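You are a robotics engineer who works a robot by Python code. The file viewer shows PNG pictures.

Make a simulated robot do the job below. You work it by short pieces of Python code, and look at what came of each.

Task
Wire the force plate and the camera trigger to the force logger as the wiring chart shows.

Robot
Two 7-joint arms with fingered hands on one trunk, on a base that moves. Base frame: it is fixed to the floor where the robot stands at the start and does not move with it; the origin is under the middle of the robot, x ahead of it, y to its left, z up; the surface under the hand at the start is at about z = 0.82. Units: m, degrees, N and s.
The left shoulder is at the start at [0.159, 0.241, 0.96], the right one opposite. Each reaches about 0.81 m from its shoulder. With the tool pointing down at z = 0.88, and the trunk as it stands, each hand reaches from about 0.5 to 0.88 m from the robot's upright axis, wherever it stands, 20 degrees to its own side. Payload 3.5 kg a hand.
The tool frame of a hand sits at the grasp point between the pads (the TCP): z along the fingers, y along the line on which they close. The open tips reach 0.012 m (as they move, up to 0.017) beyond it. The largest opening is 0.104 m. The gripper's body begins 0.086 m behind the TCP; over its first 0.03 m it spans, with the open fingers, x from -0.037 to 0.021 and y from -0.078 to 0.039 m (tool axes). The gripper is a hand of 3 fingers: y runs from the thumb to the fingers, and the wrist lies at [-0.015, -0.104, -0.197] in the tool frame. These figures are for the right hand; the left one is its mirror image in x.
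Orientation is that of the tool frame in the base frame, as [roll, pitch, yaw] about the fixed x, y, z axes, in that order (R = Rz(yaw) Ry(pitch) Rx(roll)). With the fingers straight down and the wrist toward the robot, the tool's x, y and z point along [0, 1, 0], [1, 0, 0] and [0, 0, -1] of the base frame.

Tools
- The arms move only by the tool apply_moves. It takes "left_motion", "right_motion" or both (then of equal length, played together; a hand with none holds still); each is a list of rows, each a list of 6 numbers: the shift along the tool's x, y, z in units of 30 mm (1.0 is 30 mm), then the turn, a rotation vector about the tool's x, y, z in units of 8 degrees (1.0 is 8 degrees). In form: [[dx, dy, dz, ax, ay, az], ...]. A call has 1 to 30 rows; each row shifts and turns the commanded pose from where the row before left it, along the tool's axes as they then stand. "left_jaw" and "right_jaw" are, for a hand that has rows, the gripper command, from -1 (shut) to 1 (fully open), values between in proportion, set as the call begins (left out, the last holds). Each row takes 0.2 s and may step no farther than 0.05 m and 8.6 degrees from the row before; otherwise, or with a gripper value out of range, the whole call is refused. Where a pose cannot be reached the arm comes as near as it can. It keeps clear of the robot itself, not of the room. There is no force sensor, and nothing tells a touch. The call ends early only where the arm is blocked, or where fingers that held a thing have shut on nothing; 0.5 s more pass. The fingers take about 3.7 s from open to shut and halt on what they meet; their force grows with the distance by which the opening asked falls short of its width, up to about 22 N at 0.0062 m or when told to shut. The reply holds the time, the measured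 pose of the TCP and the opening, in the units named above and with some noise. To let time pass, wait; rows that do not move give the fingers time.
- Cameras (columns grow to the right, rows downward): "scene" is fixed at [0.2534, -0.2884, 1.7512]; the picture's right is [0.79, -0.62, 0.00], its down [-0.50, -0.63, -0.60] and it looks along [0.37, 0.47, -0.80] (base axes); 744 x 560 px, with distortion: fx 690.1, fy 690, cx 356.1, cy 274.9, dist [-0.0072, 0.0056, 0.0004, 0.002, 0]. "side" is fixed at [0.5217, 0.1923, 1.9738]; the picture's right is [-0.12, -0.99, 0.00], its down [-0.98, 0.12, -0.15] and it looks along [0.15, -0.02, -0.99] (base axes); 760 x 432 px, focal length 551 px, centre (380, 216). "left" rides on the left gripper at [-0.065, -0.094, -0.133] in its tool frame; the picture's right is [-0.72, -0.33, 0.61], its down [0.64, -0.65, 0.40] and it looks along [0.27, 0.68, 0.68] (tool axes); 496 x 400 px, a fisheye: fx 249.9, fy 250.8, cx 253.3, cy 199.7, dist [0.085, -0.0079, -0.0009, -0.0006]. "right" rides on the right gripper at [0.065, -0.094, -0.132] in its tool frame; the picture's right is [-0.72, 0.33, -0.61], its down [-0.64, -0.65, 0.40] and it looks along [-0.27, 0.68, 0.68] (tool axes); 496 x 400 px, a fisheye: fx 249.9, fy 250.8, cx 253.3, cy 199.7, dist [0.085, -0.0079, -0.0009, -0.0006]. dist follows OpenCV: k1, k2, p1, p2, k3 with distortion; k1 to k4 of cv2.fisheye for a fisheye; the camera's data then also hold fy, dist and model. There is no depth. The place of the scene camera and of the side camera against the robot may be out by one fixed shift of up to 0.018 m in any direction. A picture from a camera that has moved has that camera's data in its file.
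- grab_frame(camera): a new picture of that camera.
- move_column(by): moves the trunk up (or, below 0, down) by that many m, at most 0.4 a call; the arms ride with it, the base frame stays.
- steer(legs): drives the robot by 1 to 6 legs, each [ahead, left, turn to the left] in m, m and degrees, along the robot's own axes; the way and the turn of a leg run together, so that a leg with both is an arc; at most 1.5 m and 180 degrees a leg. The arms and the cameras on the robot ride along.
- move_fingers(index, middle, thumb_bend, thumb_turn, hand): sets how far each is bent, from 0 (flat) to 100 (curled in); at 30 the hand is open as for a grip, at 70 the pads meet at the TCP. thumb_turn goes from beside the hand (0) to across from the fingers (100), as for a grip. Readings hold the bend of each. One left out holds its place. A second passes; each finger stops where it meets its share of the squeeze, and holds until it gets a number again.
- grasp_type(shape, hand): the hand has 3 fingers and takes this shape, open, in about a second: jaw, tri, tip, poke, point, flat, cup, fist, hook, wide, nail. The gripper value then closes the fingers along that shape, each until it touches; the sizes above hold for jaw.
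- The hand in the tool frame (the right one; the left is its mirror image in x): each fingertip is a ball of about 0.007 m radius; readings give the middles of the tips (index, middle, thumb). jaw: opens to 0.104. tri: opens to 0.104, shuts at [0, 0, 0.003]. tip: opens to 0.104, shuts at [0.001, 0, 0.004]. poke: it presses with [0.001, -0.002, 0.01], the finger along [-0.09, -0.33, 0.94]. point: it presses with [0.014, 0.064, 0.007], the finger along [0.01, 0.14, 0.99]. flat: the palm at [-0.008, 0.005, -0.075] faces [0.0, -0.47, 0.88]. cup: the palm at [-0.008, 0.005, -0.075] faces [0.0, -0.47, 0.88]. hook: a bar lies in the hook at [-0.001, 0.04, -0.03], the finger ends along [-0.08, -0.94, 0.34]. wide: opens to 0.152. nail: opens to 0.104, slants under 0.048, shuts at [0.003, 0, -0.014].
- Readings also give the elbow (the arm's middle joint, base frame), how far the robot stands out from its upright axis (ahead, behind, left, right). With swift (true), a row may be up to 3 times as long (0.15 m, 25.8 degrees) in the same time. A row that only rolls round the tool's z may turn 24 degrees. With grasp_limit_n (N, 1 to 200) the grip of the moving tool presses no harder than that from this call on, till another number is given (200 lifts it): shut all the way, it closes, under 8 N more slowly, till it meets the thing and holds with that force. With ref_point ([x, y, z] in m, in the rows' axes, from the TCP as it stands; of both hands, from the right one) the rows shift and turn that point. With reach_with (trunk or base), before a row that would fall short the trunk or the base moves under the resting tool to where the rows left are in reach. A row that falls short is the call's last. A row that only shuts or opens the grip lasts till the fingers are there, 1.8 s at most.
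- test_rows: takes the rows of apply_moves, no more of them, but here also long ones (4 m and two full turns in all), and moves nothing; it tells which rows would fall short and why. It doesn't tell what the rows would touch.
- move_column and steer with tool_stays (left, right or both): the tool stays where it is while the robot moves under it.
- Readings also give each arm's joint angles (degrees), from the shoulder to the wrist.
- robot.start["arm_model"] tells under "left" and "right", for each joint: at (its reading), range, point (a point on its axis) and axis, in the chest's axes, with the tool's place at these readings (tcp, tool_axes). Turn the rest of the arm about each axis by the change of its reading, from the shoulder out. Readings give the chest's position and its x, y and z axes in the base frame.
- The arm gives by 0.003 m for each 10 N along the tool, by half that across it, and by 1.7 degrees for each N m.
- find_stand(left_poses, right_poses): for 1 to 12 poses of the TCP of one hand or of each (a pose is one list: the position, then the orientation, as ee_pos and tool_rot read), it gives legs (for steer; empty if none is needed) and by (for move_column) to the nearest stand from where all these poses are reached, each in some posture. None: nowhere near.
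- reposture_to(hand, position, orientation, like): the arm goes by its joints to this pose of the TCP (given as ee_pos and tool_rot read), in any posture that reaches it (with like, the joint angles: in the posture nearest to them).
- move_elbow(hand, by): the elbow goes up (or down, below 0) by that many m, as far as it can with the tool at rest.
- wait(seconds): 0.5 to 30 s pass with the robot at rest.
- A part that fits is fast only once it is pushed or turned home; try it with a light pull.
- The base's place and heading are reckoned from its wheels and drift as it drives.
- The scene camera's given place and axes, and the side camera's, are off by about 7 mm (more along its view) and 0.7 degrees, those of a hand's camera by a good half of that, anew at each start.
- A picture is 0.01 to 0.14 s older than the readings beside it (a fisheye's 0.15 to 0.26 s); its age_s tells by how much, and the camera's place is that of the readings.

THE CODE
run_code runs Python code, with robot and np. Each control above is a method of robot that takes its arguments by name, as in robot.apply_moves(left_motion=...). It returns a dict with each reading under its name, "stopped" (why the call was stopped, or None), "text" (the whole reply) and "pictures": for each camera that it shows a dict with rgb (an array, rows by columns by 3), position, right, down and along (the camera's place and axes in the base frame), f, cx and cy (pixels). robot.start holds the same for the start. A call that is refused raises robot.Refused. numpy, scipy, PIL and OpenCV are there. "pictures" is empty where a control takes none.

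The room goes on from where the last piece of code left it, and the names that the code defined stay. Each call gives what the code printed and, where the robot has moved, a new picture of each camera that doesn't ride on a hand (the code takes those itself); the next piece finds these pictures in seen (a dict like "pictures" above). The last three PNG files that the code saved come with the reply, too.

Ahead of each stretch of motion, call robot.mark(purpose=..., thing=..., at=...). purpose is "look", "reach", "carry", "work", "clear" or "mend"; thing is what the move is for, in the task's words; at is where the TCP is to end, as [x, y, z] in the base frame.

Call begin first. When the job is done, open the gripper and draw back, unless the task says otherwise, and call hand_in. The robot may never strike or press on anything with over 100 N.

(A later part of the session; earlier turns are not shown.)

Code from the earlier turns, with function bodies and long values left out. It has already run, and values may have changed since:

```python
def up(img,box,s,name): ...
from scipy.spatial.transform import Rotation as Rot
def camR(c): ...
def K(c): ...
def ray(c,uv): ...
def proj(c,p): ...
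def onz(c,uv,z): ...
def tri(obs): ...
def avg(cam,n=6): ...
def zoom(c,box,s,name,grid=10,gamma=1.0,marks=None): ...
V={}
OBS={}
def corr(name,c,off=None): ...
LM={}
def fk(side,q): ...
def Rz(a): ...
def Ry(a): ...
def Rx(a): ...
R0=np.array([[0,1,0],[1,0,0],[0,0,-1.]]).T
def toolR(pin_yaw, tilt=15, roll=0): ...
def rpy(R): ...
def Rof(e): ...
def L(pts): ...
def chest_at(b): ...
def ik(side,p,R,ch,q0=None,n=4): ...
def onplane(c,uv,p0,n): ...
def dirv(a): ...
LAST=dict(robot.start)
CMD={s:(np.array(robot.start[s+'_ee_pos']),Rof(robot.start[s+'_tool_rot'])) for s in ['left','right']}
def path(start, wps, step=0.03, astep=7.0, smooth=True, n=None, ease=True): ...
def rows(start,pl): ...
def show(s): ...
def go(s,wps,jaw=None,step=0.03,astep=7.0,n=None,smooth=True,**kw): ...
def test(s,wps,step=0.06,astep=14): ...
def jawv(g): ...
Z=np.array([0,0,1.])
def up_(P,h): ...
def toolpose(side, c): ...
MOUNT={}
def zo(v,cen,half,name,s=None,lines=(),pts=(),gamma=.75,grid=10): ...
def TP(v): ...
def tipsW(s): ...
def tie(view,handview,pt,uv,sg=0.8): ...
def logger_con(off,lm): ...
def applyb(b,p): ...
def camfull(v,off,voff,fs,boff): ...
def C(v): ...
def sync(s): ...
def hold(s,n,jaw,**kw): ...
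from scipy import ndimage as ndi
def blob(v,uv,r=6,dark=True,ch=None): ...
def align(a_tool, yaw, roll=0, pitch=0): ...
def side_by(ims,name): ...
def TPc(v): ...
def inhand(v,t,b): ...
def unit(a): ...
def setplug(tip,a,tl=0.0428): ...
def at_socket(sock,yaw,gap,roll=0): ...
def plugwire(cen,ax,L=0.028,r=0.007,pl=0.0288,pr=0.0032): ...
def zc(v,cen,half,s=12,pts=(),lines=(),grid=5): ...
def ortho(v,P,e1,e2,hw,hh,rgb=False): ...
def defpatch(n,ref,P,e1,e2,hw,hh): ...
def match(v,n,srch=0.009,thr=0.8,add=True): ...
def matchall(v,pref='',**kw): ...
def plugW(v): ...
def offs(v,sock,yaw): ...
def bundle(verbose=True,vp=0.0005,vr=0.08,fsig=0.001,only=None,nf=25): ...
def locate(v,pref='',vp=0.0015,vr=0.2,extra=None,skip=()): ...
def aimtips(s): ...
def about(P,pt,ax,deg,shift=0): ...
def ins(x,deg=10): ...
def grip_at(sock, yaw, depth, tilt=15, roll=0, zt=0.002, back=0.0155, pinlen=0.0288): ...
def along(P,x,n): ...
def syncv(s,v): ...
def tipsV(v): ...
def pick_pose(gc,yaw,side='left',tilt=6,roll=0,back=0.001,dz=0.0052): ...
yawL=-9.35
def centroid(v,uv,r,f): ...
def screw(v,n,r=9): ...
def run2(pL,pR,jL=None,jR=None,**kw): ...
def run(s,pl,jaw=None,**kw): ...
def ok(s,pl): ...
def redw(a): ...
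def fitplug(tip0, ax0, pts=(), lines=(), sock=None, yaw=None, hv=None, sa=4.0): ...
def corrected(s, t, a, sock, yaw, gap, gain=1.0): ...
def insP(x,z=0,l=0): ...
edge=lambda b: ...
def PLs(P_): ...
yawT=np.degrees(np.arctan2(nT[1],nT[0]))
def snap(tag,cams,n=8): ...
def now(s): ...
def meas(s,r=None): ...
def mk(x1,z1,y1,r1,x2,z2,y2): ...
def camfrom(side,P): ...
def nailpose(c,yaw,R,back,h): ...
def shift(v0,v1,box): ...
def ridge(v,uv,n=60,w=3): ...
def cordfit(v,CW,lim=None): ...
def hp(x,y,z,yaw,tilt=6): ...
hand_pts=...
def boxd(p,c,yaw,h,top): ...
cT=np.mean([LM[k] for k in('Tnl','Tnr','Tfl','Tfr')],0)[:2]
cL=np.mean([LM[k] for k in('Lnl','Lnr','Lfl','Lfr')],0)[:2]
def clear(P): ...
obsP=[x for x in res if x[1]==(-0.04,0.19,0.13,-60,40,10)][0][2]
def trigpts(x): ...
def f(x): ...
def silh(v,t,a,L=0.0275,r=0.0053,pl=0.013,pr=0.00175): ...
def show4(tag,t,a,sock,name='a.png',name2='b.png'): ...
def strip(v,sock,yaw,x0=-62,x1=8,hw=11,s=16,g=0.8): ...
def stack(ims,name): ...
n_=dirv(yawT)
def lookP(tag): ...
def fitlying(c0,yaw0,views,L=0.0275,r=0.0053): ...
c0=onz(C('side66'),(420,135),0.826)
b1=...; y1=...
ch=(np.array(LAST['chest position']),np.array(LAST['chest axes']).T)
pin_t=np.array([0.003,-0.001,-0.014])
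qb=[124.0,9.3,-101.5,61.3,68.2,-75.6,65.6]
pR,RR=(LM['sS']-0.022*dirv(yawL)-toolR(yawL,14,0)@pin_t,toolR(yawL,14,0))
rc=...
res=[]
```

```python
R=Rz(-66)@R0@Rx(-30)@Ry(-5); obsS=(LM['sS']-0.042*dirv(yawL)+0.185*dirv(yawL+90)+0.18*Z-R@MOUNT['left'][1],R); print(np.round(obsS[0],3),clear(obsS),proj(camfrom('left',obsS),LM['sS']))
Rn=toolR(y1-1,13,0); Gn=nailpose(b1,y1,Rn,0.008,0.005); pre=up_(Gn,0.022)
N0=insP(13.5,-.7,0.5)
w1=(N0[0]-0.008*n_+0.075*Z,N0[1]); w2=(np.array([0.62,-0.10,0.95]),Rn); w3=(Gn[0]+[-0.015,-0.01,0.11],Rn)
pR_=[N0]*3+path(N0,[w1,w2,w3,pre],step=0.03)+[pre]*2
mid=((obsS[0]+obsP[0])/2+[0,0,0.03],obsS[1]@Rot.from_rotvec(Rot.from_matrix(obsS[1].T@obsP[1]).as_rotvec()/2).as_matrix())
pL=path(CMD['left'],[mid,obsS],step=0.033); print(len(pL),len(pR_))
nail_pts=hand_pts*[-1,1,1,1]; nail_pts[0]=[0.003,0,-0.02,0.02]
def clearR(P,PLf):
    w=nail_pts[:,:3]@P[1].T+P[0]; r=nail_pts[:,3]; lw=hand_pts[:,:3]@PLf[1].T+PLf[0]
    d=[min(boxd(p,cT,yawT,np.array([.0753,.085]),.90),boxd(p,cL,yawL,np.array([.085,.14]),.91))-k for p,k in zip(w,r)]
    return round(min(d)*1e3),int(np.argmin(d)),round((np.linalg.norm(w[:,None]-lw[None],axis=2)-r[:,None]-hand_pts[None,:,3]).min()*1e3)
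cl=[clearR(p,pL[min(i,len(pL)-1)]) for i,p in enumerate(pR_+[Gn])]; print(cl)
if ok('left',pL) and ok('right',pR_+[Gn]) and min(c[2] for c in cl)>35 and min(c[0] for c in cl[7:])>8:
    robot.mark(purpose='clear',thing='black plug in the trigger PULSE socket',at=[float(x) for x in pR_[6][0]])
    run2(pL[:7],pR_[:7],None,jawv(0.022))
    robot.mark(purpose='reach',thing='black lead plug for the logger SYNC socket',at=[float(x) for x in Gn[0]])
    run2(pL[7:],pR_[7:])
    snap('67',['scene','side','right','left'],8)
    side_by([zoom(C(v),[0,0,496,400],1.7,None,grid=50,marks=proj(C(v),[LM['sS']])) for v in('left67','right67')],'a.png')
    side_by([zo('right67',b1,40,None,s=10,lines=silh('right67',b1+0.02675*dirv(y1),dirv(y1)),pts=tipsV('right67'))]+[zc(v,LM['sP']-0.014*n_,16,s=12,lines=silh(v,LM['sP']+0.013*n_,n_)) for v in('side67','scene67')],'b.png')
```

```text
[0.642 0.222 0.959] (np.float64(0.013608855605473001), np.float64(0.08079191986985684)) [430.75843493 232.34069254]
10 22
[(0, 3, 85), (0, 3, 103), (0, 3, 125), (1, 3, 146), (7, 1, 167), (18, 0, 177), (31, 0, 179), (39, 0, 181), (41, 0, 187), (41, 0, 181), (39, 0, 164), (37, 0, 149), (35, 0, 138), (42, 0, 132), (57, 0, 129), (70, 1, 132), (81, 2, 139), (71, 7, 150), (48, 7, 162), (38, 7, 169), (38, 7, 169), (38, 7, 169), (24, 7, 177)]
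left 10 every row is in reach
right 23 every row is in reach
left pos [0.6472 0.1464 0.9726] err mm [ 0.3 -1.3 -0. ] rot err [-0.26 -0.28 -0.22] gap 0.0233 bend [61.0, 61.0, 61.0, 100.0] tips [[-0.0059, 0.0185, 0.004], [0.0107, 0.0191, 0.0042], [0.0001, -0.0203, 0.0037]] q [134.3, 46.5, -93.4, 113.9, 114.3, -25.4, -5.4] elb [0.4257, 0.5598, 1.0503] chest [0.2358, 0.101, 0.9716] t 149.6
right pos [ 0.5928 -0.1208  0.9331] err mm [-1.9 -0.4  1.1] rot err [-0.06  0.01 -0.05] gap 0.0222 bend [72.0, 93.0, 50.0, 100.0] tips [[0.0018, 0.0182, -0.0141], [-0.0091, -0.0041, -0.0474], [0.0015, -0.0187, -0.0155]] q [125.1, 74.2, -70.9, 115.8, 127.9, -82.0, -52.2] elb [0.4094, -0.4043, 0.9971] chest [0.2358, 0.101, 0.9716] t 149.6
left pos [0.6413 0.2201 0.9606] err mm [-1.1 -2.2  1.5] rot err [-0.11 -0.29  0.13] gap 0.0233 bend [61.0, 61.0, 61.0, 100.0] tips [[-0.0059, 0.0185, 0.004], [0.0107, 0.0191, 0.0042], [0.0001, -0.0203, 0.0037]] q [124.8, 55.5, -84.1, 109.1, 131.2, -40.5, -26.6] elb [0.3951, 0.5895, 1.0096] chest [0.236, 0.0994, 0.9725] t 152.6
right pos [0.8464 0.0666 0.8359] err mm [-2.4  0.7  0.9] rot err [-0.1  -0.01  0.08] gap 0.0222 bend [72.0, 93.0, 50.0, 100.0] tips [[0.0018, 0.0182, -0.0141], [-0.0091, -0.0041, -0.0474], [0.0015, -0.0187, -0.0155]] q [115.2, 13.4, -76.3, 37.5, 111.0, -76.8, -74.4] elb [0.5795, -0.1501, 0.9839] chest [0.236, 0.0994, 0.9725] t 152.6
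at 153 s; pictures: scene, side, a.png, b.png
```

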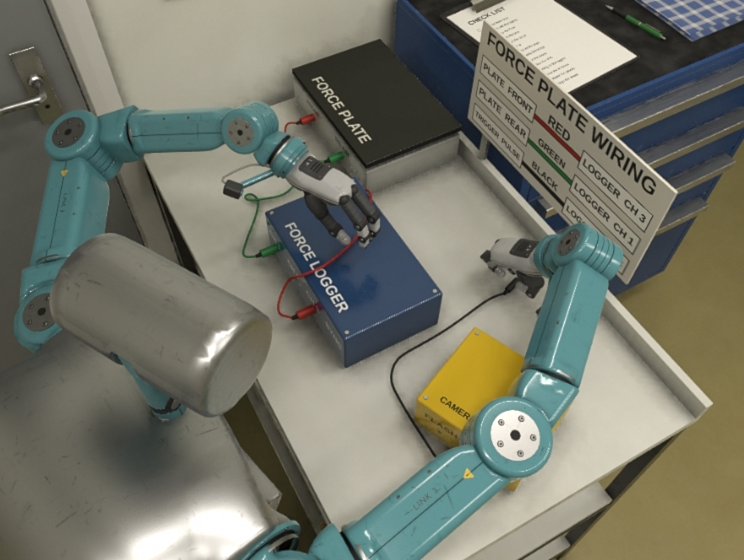

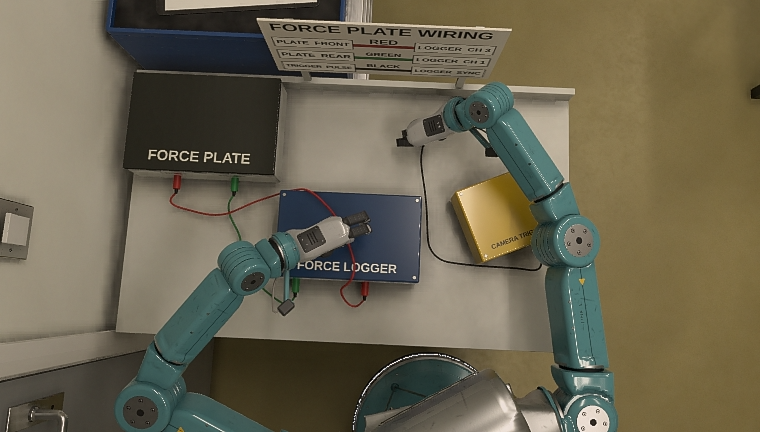

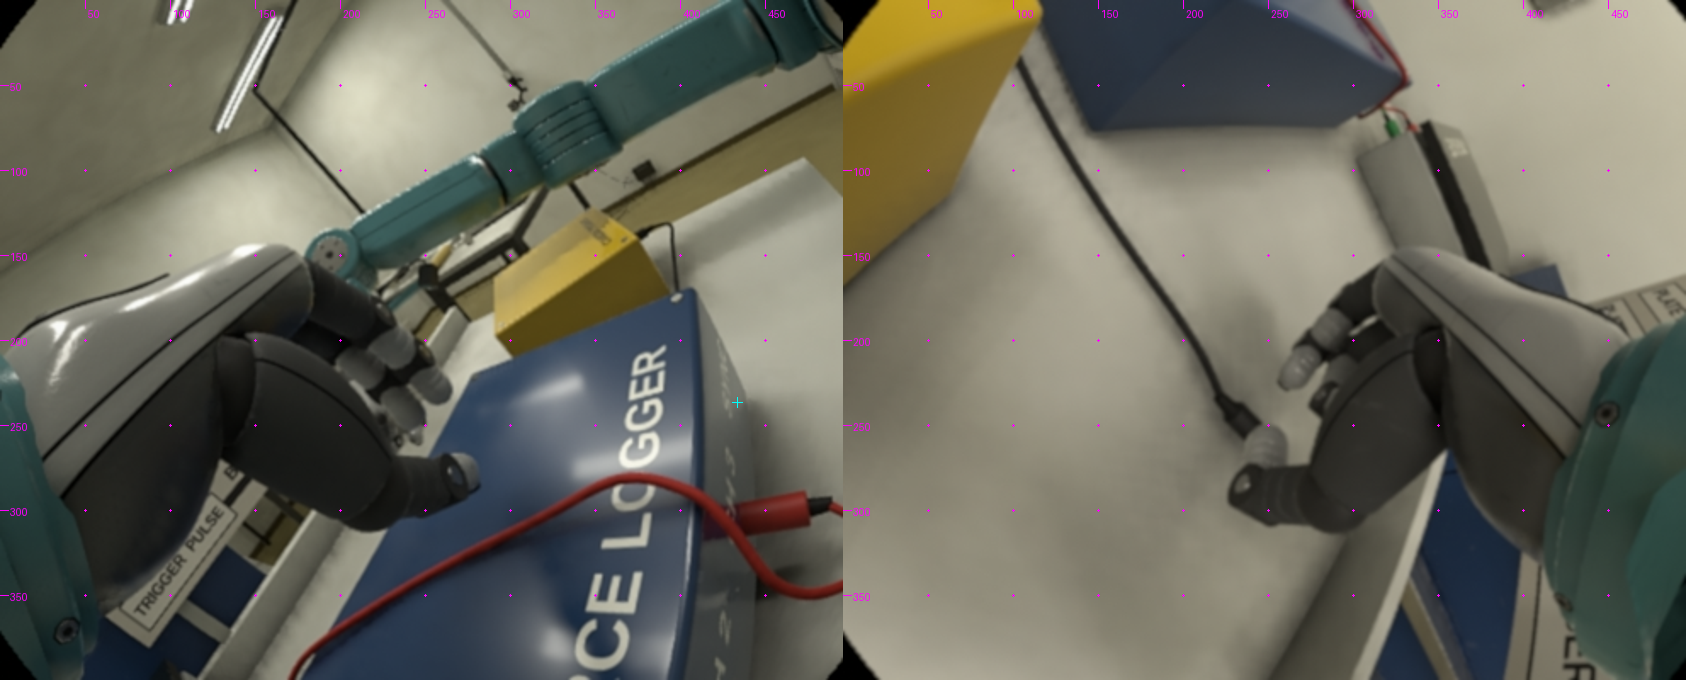

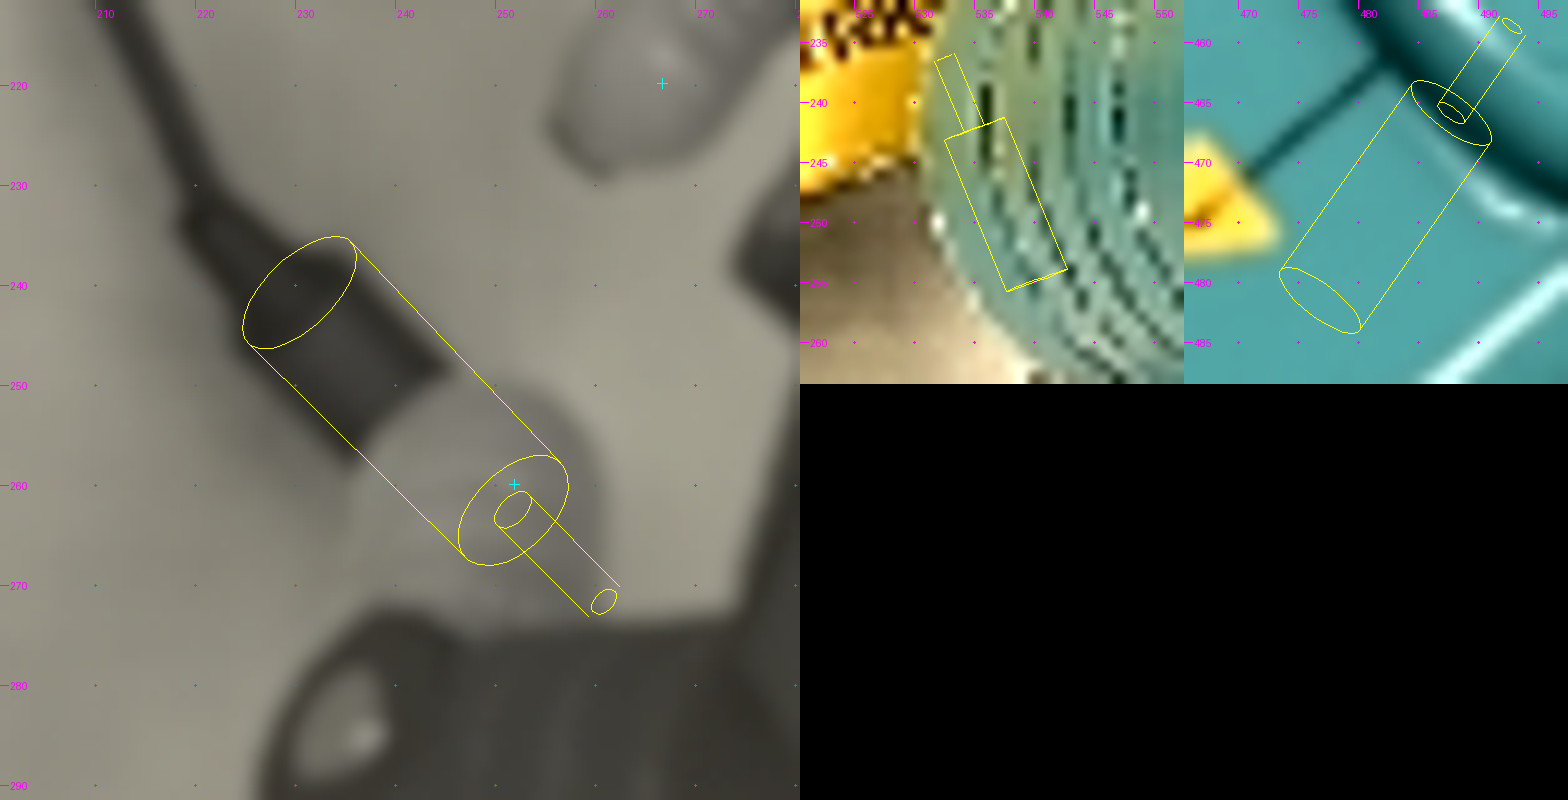

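```python
print('elbow low',np.round(onplane(C('left67'),(322,110),np.array([0,-0.11,0]),np.array([0,1.,0])),3),np.round(onplane(C('left67'),(322,110),np.array([0,-0.15,0]),np.array([0,1.,0])),3))
p,R=TPc('right67'); rear=onz(C('right67'),(229.8,241.6),0.8258); rel=rear-p; print('rear in tool at depth',np.round(R.T@(rel+0.022*Z),4),'hand err',np.round(p-CMD['right'][0],4))
want=np.array([0.0094,-0.0005]); e=(R.T@(rel+0.022*Z))[:2]-want; dxy=e[0]*R[:,0]+e[1]*R[:,1]; dxy[2]=0; print(dxy)
Gn=(Gn[0]+dxy-0.0007*Z,Gn[1]); pl=path(CMD['right'],[Gn],step=0.008,n=4)+[Gn]
if ok('right',pl):
    run('right',pl)
    snap('68',['right','left'],8); print(np.round(tipsV('right68'),4))
    side_by([zo(v,[256,245],45,None,s=9,pts=tipsV('right68') if v=='right68' else (),gamma=.6) for v in('right56','right68')],'a.png'); zoom(C('left68'),[230,30,420,200],5,'b.png')
```

```text
elbow low [ 0.621 -0.11   0.959] [ 0.63  -0.15   0.953]
rear in tool at depth [ 0.0073 -0.0031 -0.0146] hand err [-0.0016  0.0009  0.0002]
[ 0.00242787 -0.00222949  0.        ]
right 5 every row is in reach
right pos [0.8503 0.0646 0.8147] err mm [-0.9  0.9  2.4] rot err [0.1  0.01 0.12] gap 0.0223 bend [72.0, 93.0, 50.0, 100.0] tips [[0.0042, 0.0179, -0.0149], [-0.0091, -0.0041, -0.0474], [0.0015, -0.0187, -0.0155]] q [112.7, 13.7, -75.9, 37.5, 110.1, -75.3, -75.9] elb [0.5785, -0.1497, 0.9715] chest [0.2358, 0.0994, 0.9726] t 153.9
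[[0.8398 0.0806 0.8271]
 [0.8486 0.0596 0.8617]
 [0.8475 0.0447 0.8283]]
at 154 s; pictures: scene, side, a.png, b.png
```

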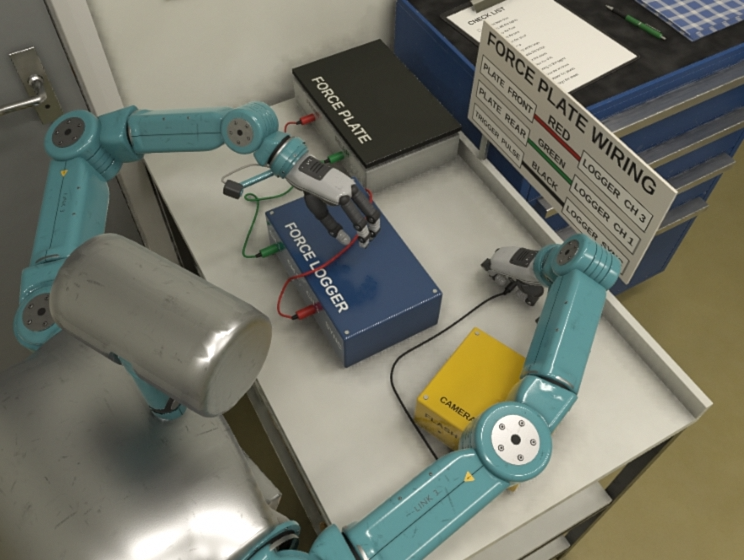

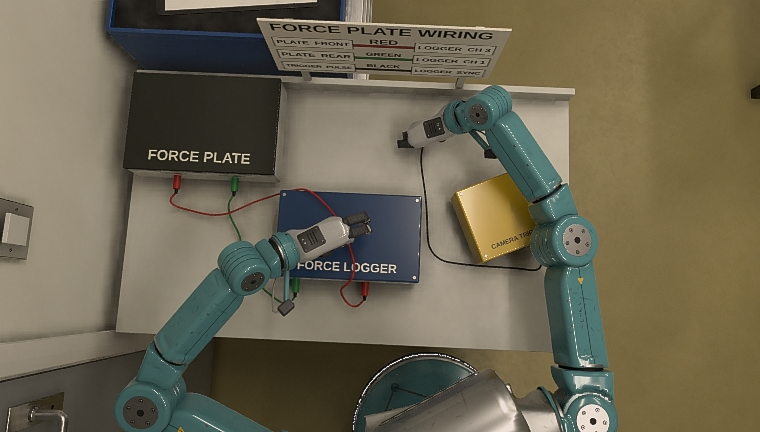

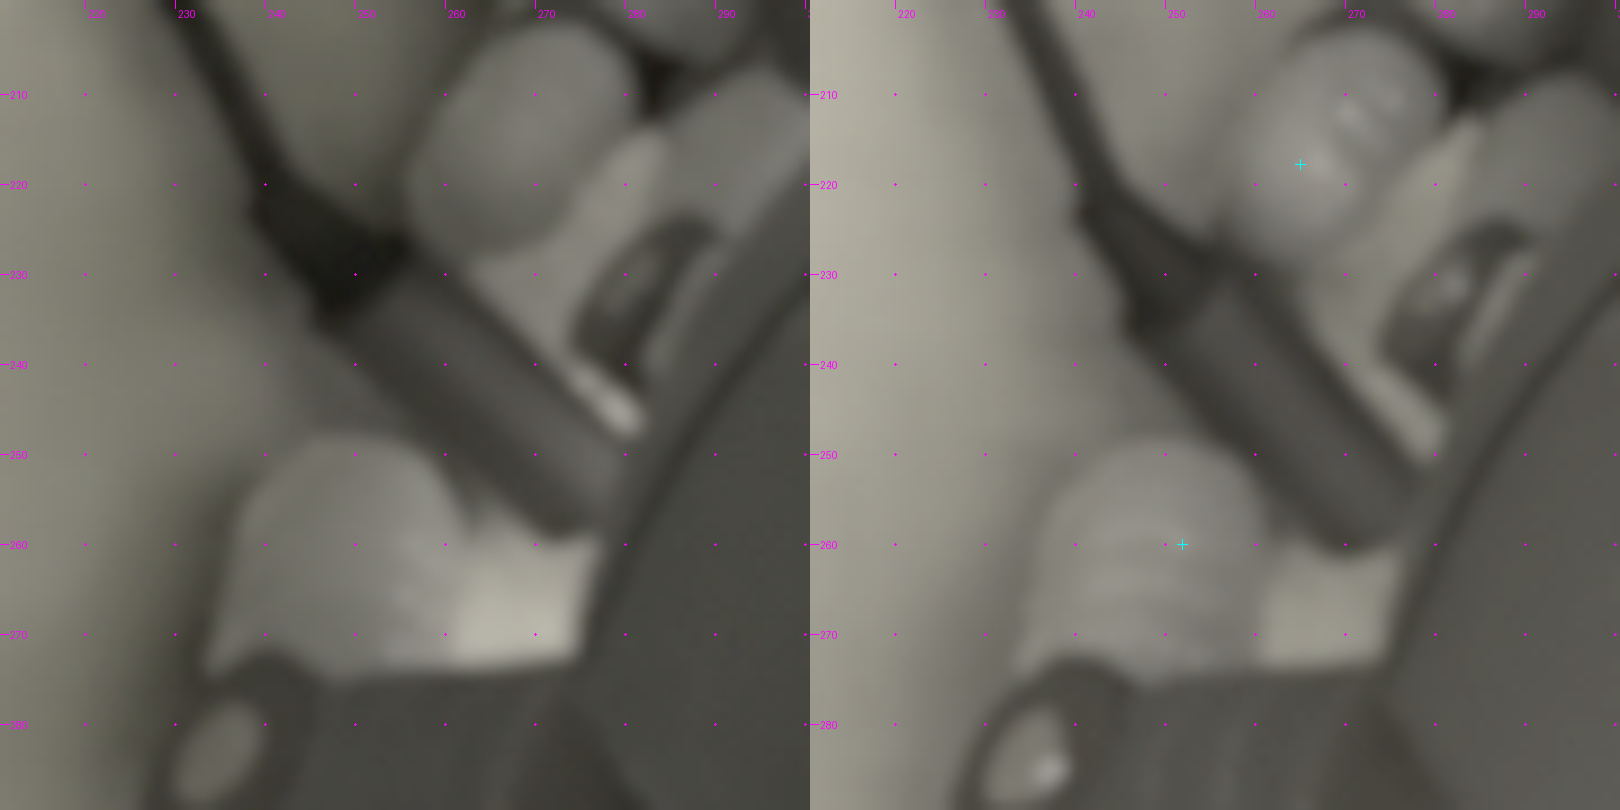

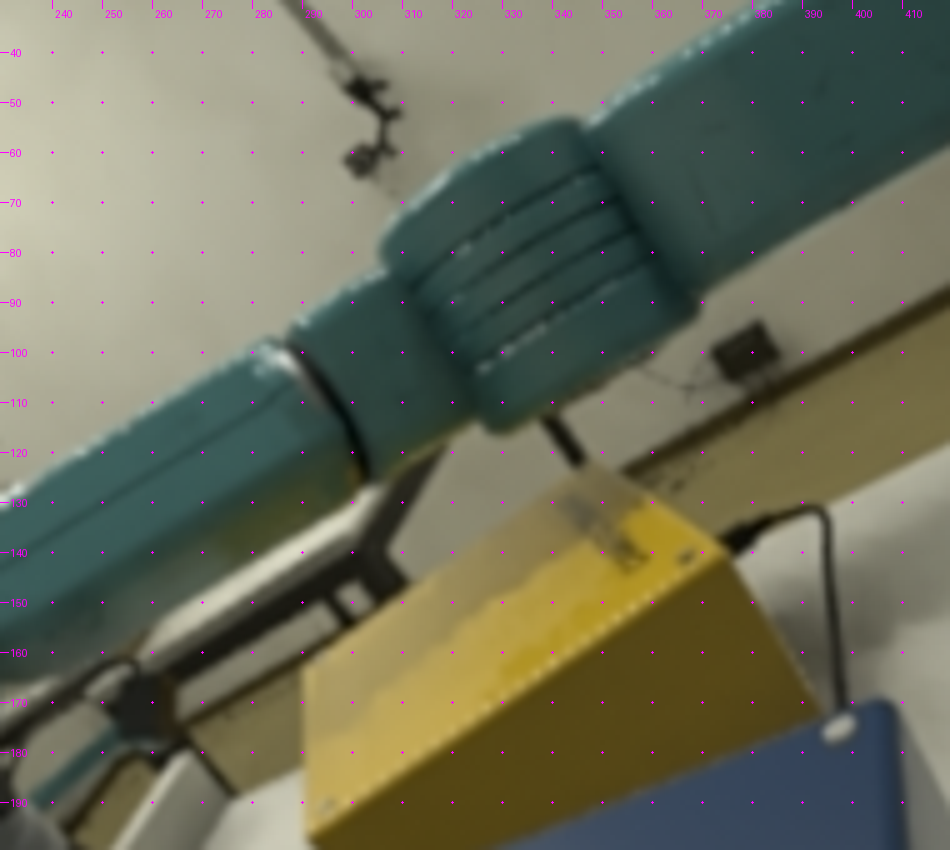

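```python
Gn=up_(Gn,-0.001)
r=run('right',[Gn,Gn],-1,grasp_limit_n=5)
Sp=LM['sS']-0.045*dirv(yawL)-0.013*Z
if 0.008<LAST['right_finger_gap']<0.0125:
    robot.mark(purpose='carry',thing='black lead plug to the logger SYNC socket',at=[float(x) for x in Sp])
    run('right',[up_(Gn,h) for h in(0.004,0.011,0.019,0.027)],-1,grasp_limit_n=12)
snap('69',['right'],8)
side_by([zo(v,[256,245],45,None,s=9,gamma=.6) for v in('right58','right69')],'a.png')
```

```text
right pos [0.8492 0.0649 0.8156] err mm [-2.   1.2  4.3] rot err [ 0.22 -0.17  0.15] gap 0.0085 bend [74.0, 93.0, 50.0, 100.0] tips [[0.003, 0.0104, -0.0131], [-0.0091, -0.0041, -0.0474], [0.0018, -0.0127, -0.0138]] q [112.8, 13.6, -75.8, 37.4, 110.2, -75.3, -76.0] elb [0.5785, -0.1497, 0.9715] chest [0.2346, 0.1006, 0.973] t 154.8
right pos [0.851  0.0641 0.8393] err mm [-0.2  0.4  1. ] rot err [-0.1  -0.01  0.08] gap 0.0072 bend [75.0, 100.0, 50.0, 100.0] tips [[0.0033, 0.0089, -0.0141], [-0.0097, -0.0029, -0.0565], [0.0023, -0.0126, -0.0149]] q [116.9, 12.6, -79.2, 34.8, 114.2, -77.1, -76.1] elb [0.5804, -0.1467, 0.9904] chest [0.2363, 0.1011, 0.9706] t 156.0
at 156 s; pictures: scene, side, a.png
```

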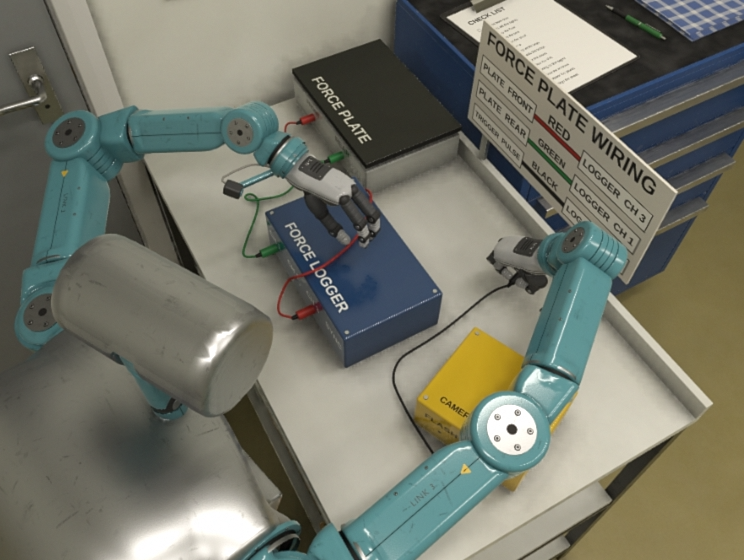

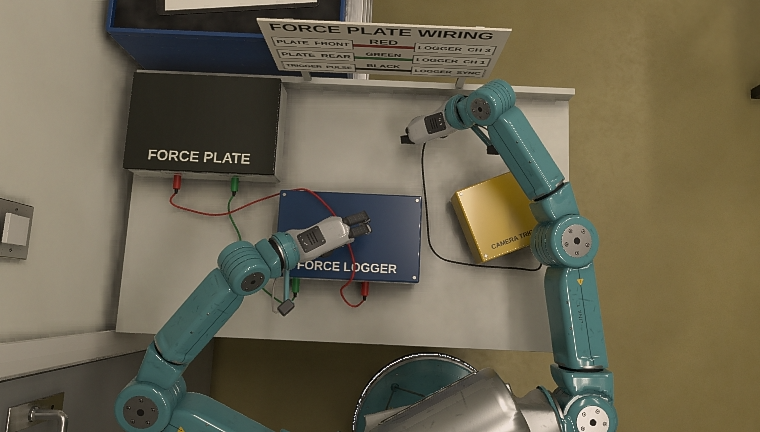

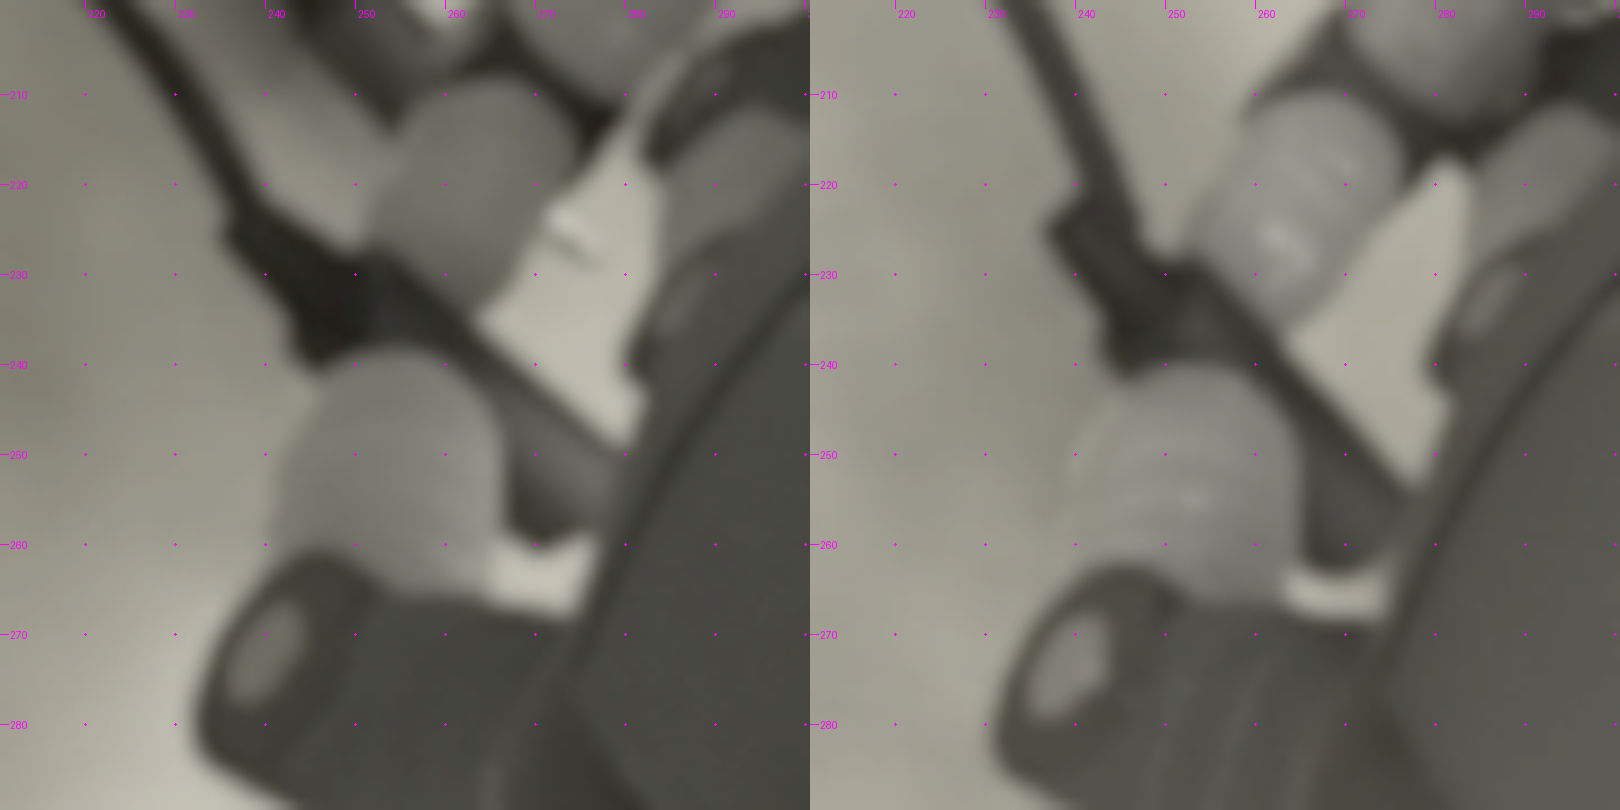

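```python
a0=np.array([-np.cos(np.radians(12)),0.01,np.sin(np.radians(12))]); setplug(np.array([0.003,-0.002,-0.0138])+0.0345*a0,a0,tl=0.0268)
E=at_socket(LM['sS'],yawL,0.014); nS=dirv(yawL)
wps=[hp(0.815,0.06,0.94,5,13),hp(0.66,0.055,0.94,0,12),hp(0.515,0.05,0.93,-5,10),hp(0.497,0.08,0.865,-8,10),along(E,-8,nS),E]
pl=path(CMD['right'],wps,step=0.022)+[E,E]; print(len(pl))
print([clearR(p,obsS) for p in pl]); print(robot.test_rows(right_motion=rows(CMD['right'],pl))['text'])
Q=Rot.from_rotvec(-np.radians(9)*np.cross(Z,nS)).as_matrix(); Pq=along(E,23,nS); pw=Pq[0]+Pq[1]@pin_t; Pq2=(pw-Q@Pq[1]@pin_t,Q@Pq[1])
print(robot.test_rows(right_motion=rows(CMD['right'],pl[:-2]+[Pq,Pq2]))['text'])
print(np.round([p[0]+p[1]@MOUNT['right'][1] for p in pl[14:]+[Pq2]],3))
```

```text
27
[(48, 7, 164), (63, 7, 152), (79, 2, 140), (77, 2, 128), (65, 1, 113), (51, 1, 98), (38, 1, 84), (27, 1, 72), (22, 1, 63), (21, 1, 57), (21, 1, 55), (20, 1, 56), (19, 1, 61), (19, 1, 70), (19, 1, 81), (17, 1, 93), (13, 1, 106), (7, 1, 119), (4, 1, 126), (6, 1, 124), (12, 2, 120), (16, 2, 115), (22, 2, 111), (25, 4, 108), (20, 4, 102), (20, 4, 102), (20, 4, 102)]
every row is in reach
right fingertips at the last pose, as now bent (base frame): [[0.497, 0.166, 0.853], [0.497, 0.154, 0.897], [0.493, 0.145, 0.854]]
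every row is in reach
right fingertips at the last pose, as now bent (base frame): [[0.519, 0.163, 0.853], [0.513, 0.151, 0.897], [0.515, 0.141, 0.854]]
[[ 0.495 -0.037  1.04 ]
 [ 0.473 -0.036  1.037]
 [ 0.451 -0.033  1.032]
 [ 0.431 -0.028  1.023]
 [ 0.417 -0.02   1.008]
 [ 0.41  -0.008  0.989]
 [ 0.404  0.009  0.975]
 [ 0.399  0.03   0.966]
 [ 0.395  0.052  0.961]
 [ 0.392  0.074  0.956]
 [ 0.397  0.08   0.955]
 [ 0.397  0.08   0.955]
 [ 0.397  0.08   0.955]
 [ 0.405  0.079  0.94 ]]
at 156 s; pictures: scene, side
```

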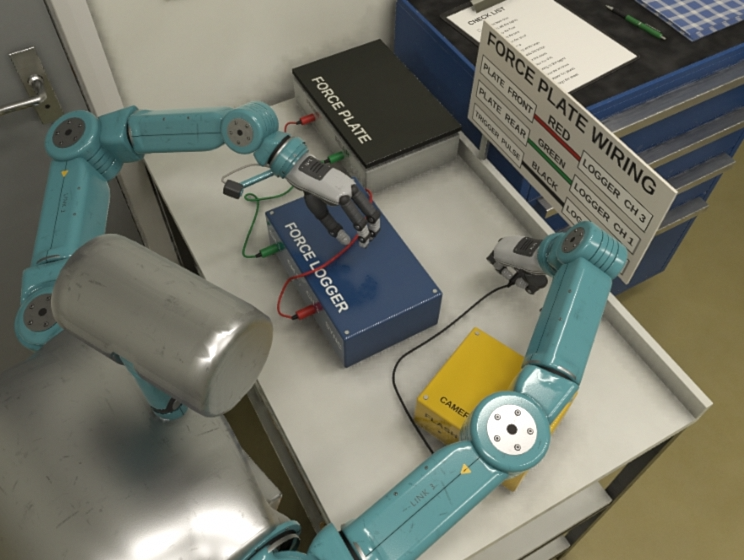

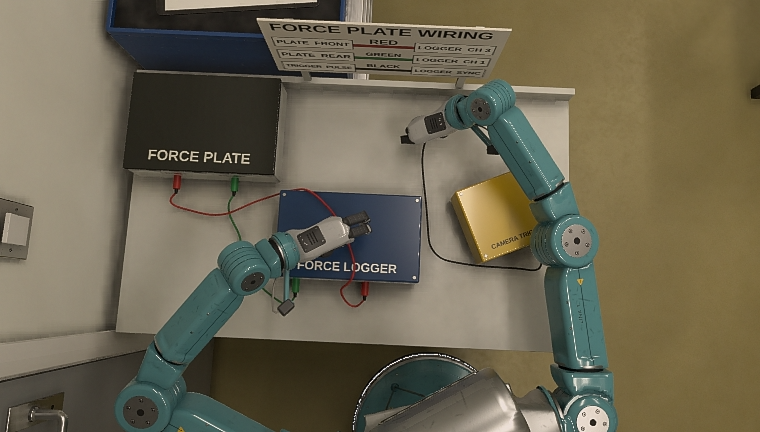

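```python
wps=[hp(0.815,0.06,0.94,5,13),hp(0.66,0.05,0.94,0,12),hp(0.497,0.04,0.935,-5,9),hp(0.488,0.085,0.868,-8,9),along(E,-6,nS),E]
pl=path(CMD['right'],wps,step=0.022)+[E,E]; print(len(pl),min(clearR(p,obsS)[0] for p in pl))
if ok('right',pl):
    robot.mark(purpose='carry',thing='black lead plug to the logger SYNC socket',at=[float(x) for x in E[0]])
    run('right',pl)
    snap('70',['scene','side','right','left'],12)
    side_by([zoom(C(v),[0,0,496,400],1.7,None,grid=50,marks=proj(C(v),[LM['sS']])) for v in('left70','right70')],'a.png')
    side_by([zc('left70',LM['sS']-0.02*nS,36,s=11,pts=[LM['sS']]),zc('left70',LM['Lnr'],12,s=14,pts=[LM['Lnr']]),zc('left68',LM['sS'],12,s=16,pts=[LM['sS']])],'b.png')
```

```text
28 17
right 28 every row is in reach
right pos [0.5019 0.1582 0.8403] err mm [-0.6  0.9  1.6] rot err [-0.03 -0.1  -0.17] gap 0.0068 bend [75.0, 100.0, 50.0, 100.0] tips [[0.0036, 0.0091, -0.014], [-0.0085, -0.0024, -0.0585], [0.0023, -0.0126, -0.0149]] q [132.5, 23.1, -89.4, 135.5, 74.6, -61.6, 43.6] elb [0.5563, -0.2, 1.0614] chest [0.2364, 0.1011, 0.9706] t 161.8
at 162 s; pictures: scene, side, a.png, b.png
```

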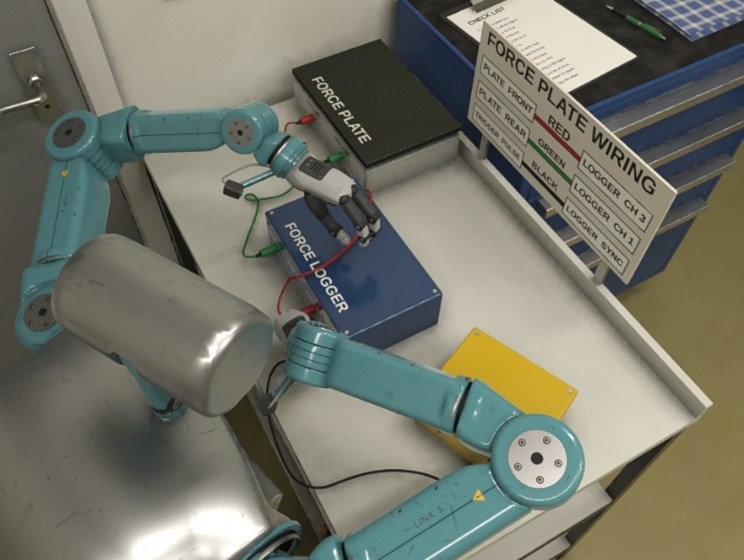

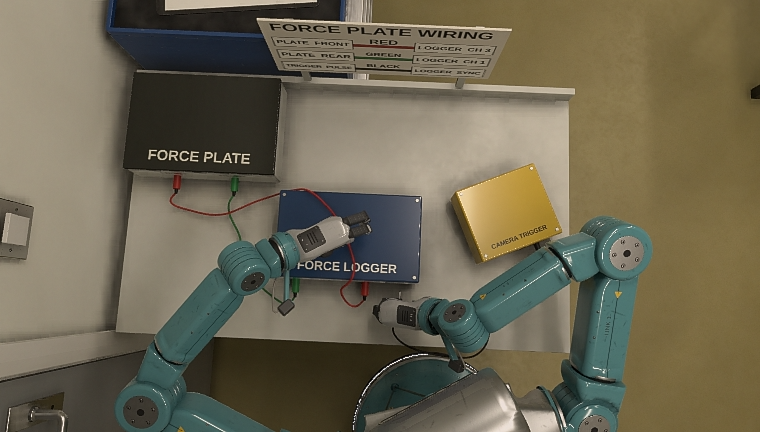

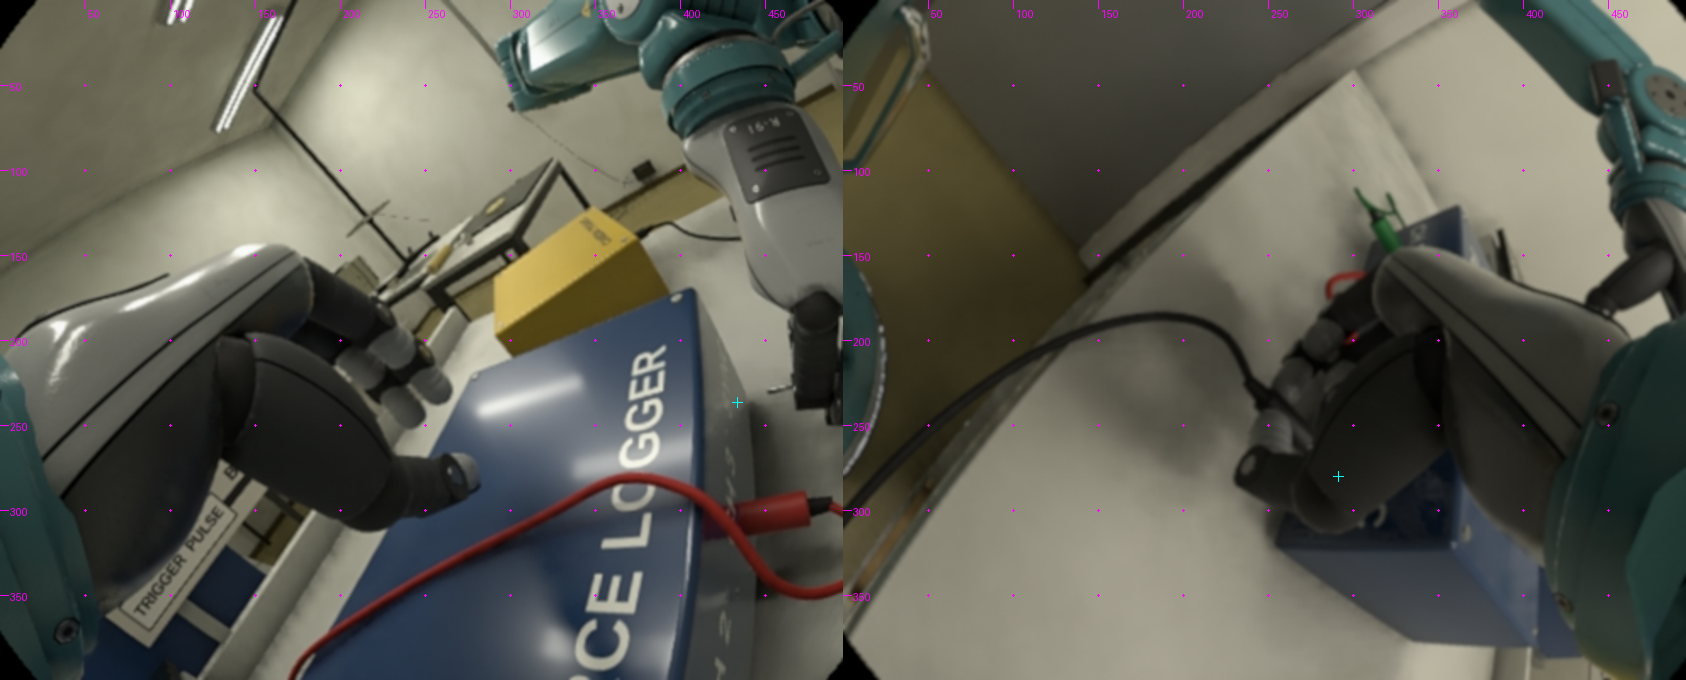

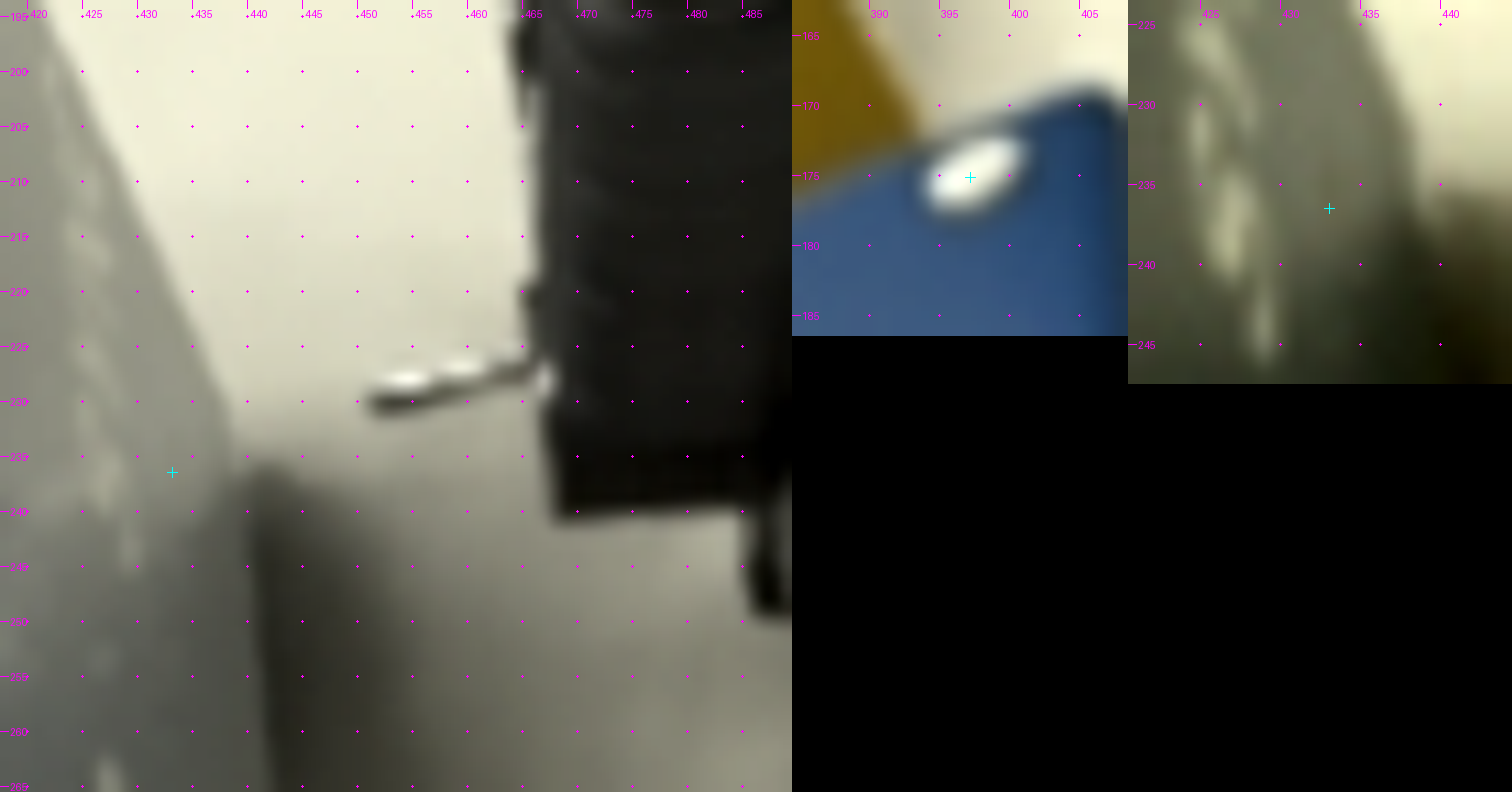

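```python
def regS(tag):
    v='left'+tag; e={k:blob(v,LM[k],r=r_,dark=False,ch=0) for k,r_ in(('Lnr',4),('Lfr',3))}; e={k:u for k,u in e.items() if np.linalg.norm(proj(C(v),LM[k])-u)<3}
    locate(v,'xL,yL',extra=e,vp=0.002,vr=0.4); print({k:np.round(proj(C(v),LM[k])-OBS[v][k],1).tolist() for k in OBS[v]})
    v='right'+tag; u=blob(v,LM['Lnr'],r=7,dark=False,ch=0); print(u,proj(C(v),LM['Lnr']))
    if np.linalg.norm(proj(C(v),LM['Lnr'])-u)<6: locate(v,'none',extra={'Lnr':u})
regS('70'); print('logger',match('side70','xL3',add=False),match('side70','xL2',add=False),proj(C('side70'),LM['Lnr']),blob('side70',LM['Lnr'],r=3,dark=False,ch=0))
stack([strip(c+'70',LM['sS'],yawL,x0=-72,x1=4,hw=10) for c in('left','right','side')],'a.png')
side_by([zc('right70',LM['Lnr'],14,s=14,pts=[LM['Lnr']]),zc('right70',LM['Lfr'],12,s=14,pts=[LM['Lfr']]),zc('right70',LM['Lnl'],14,s=14,pts=[LM['Lnl']]),zc('right70',LM['s1']-0.02*nS,14,s=14,pts=[LM['s1']-0.028*nS,LM['s1']-0.014*nS])],'b.png')
```

```text
left70 ['Lnr', 'xL3'] cost 0.3 fit-reported [1.4 1.3 0.5] [0.07 0.07 0.12]
{'Lnr': [0.1, -0.0], 'xL3': [-0.1, 0.0]}
(np.float64(366.23), np.float64(313.52)) [366.53770329 312.35638969]
right70 ['Lnr'] cost 0.1 fit-reported [0.7 2.  0.3] [ 0.03  0.   -0.02]
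logger (1.0, [0.0, -0.0]) (0.95, [0.0, -0.0]) [413.93054276 277.17007807] (np.float64(413.83), np.float64(277.1))
left70 up = left -0.71 z 0.71
right70 up = left 0.75 z 0.66
side70 up = left 1.00 z -0.03
at 162 s; pictures: a.png, b.png
```

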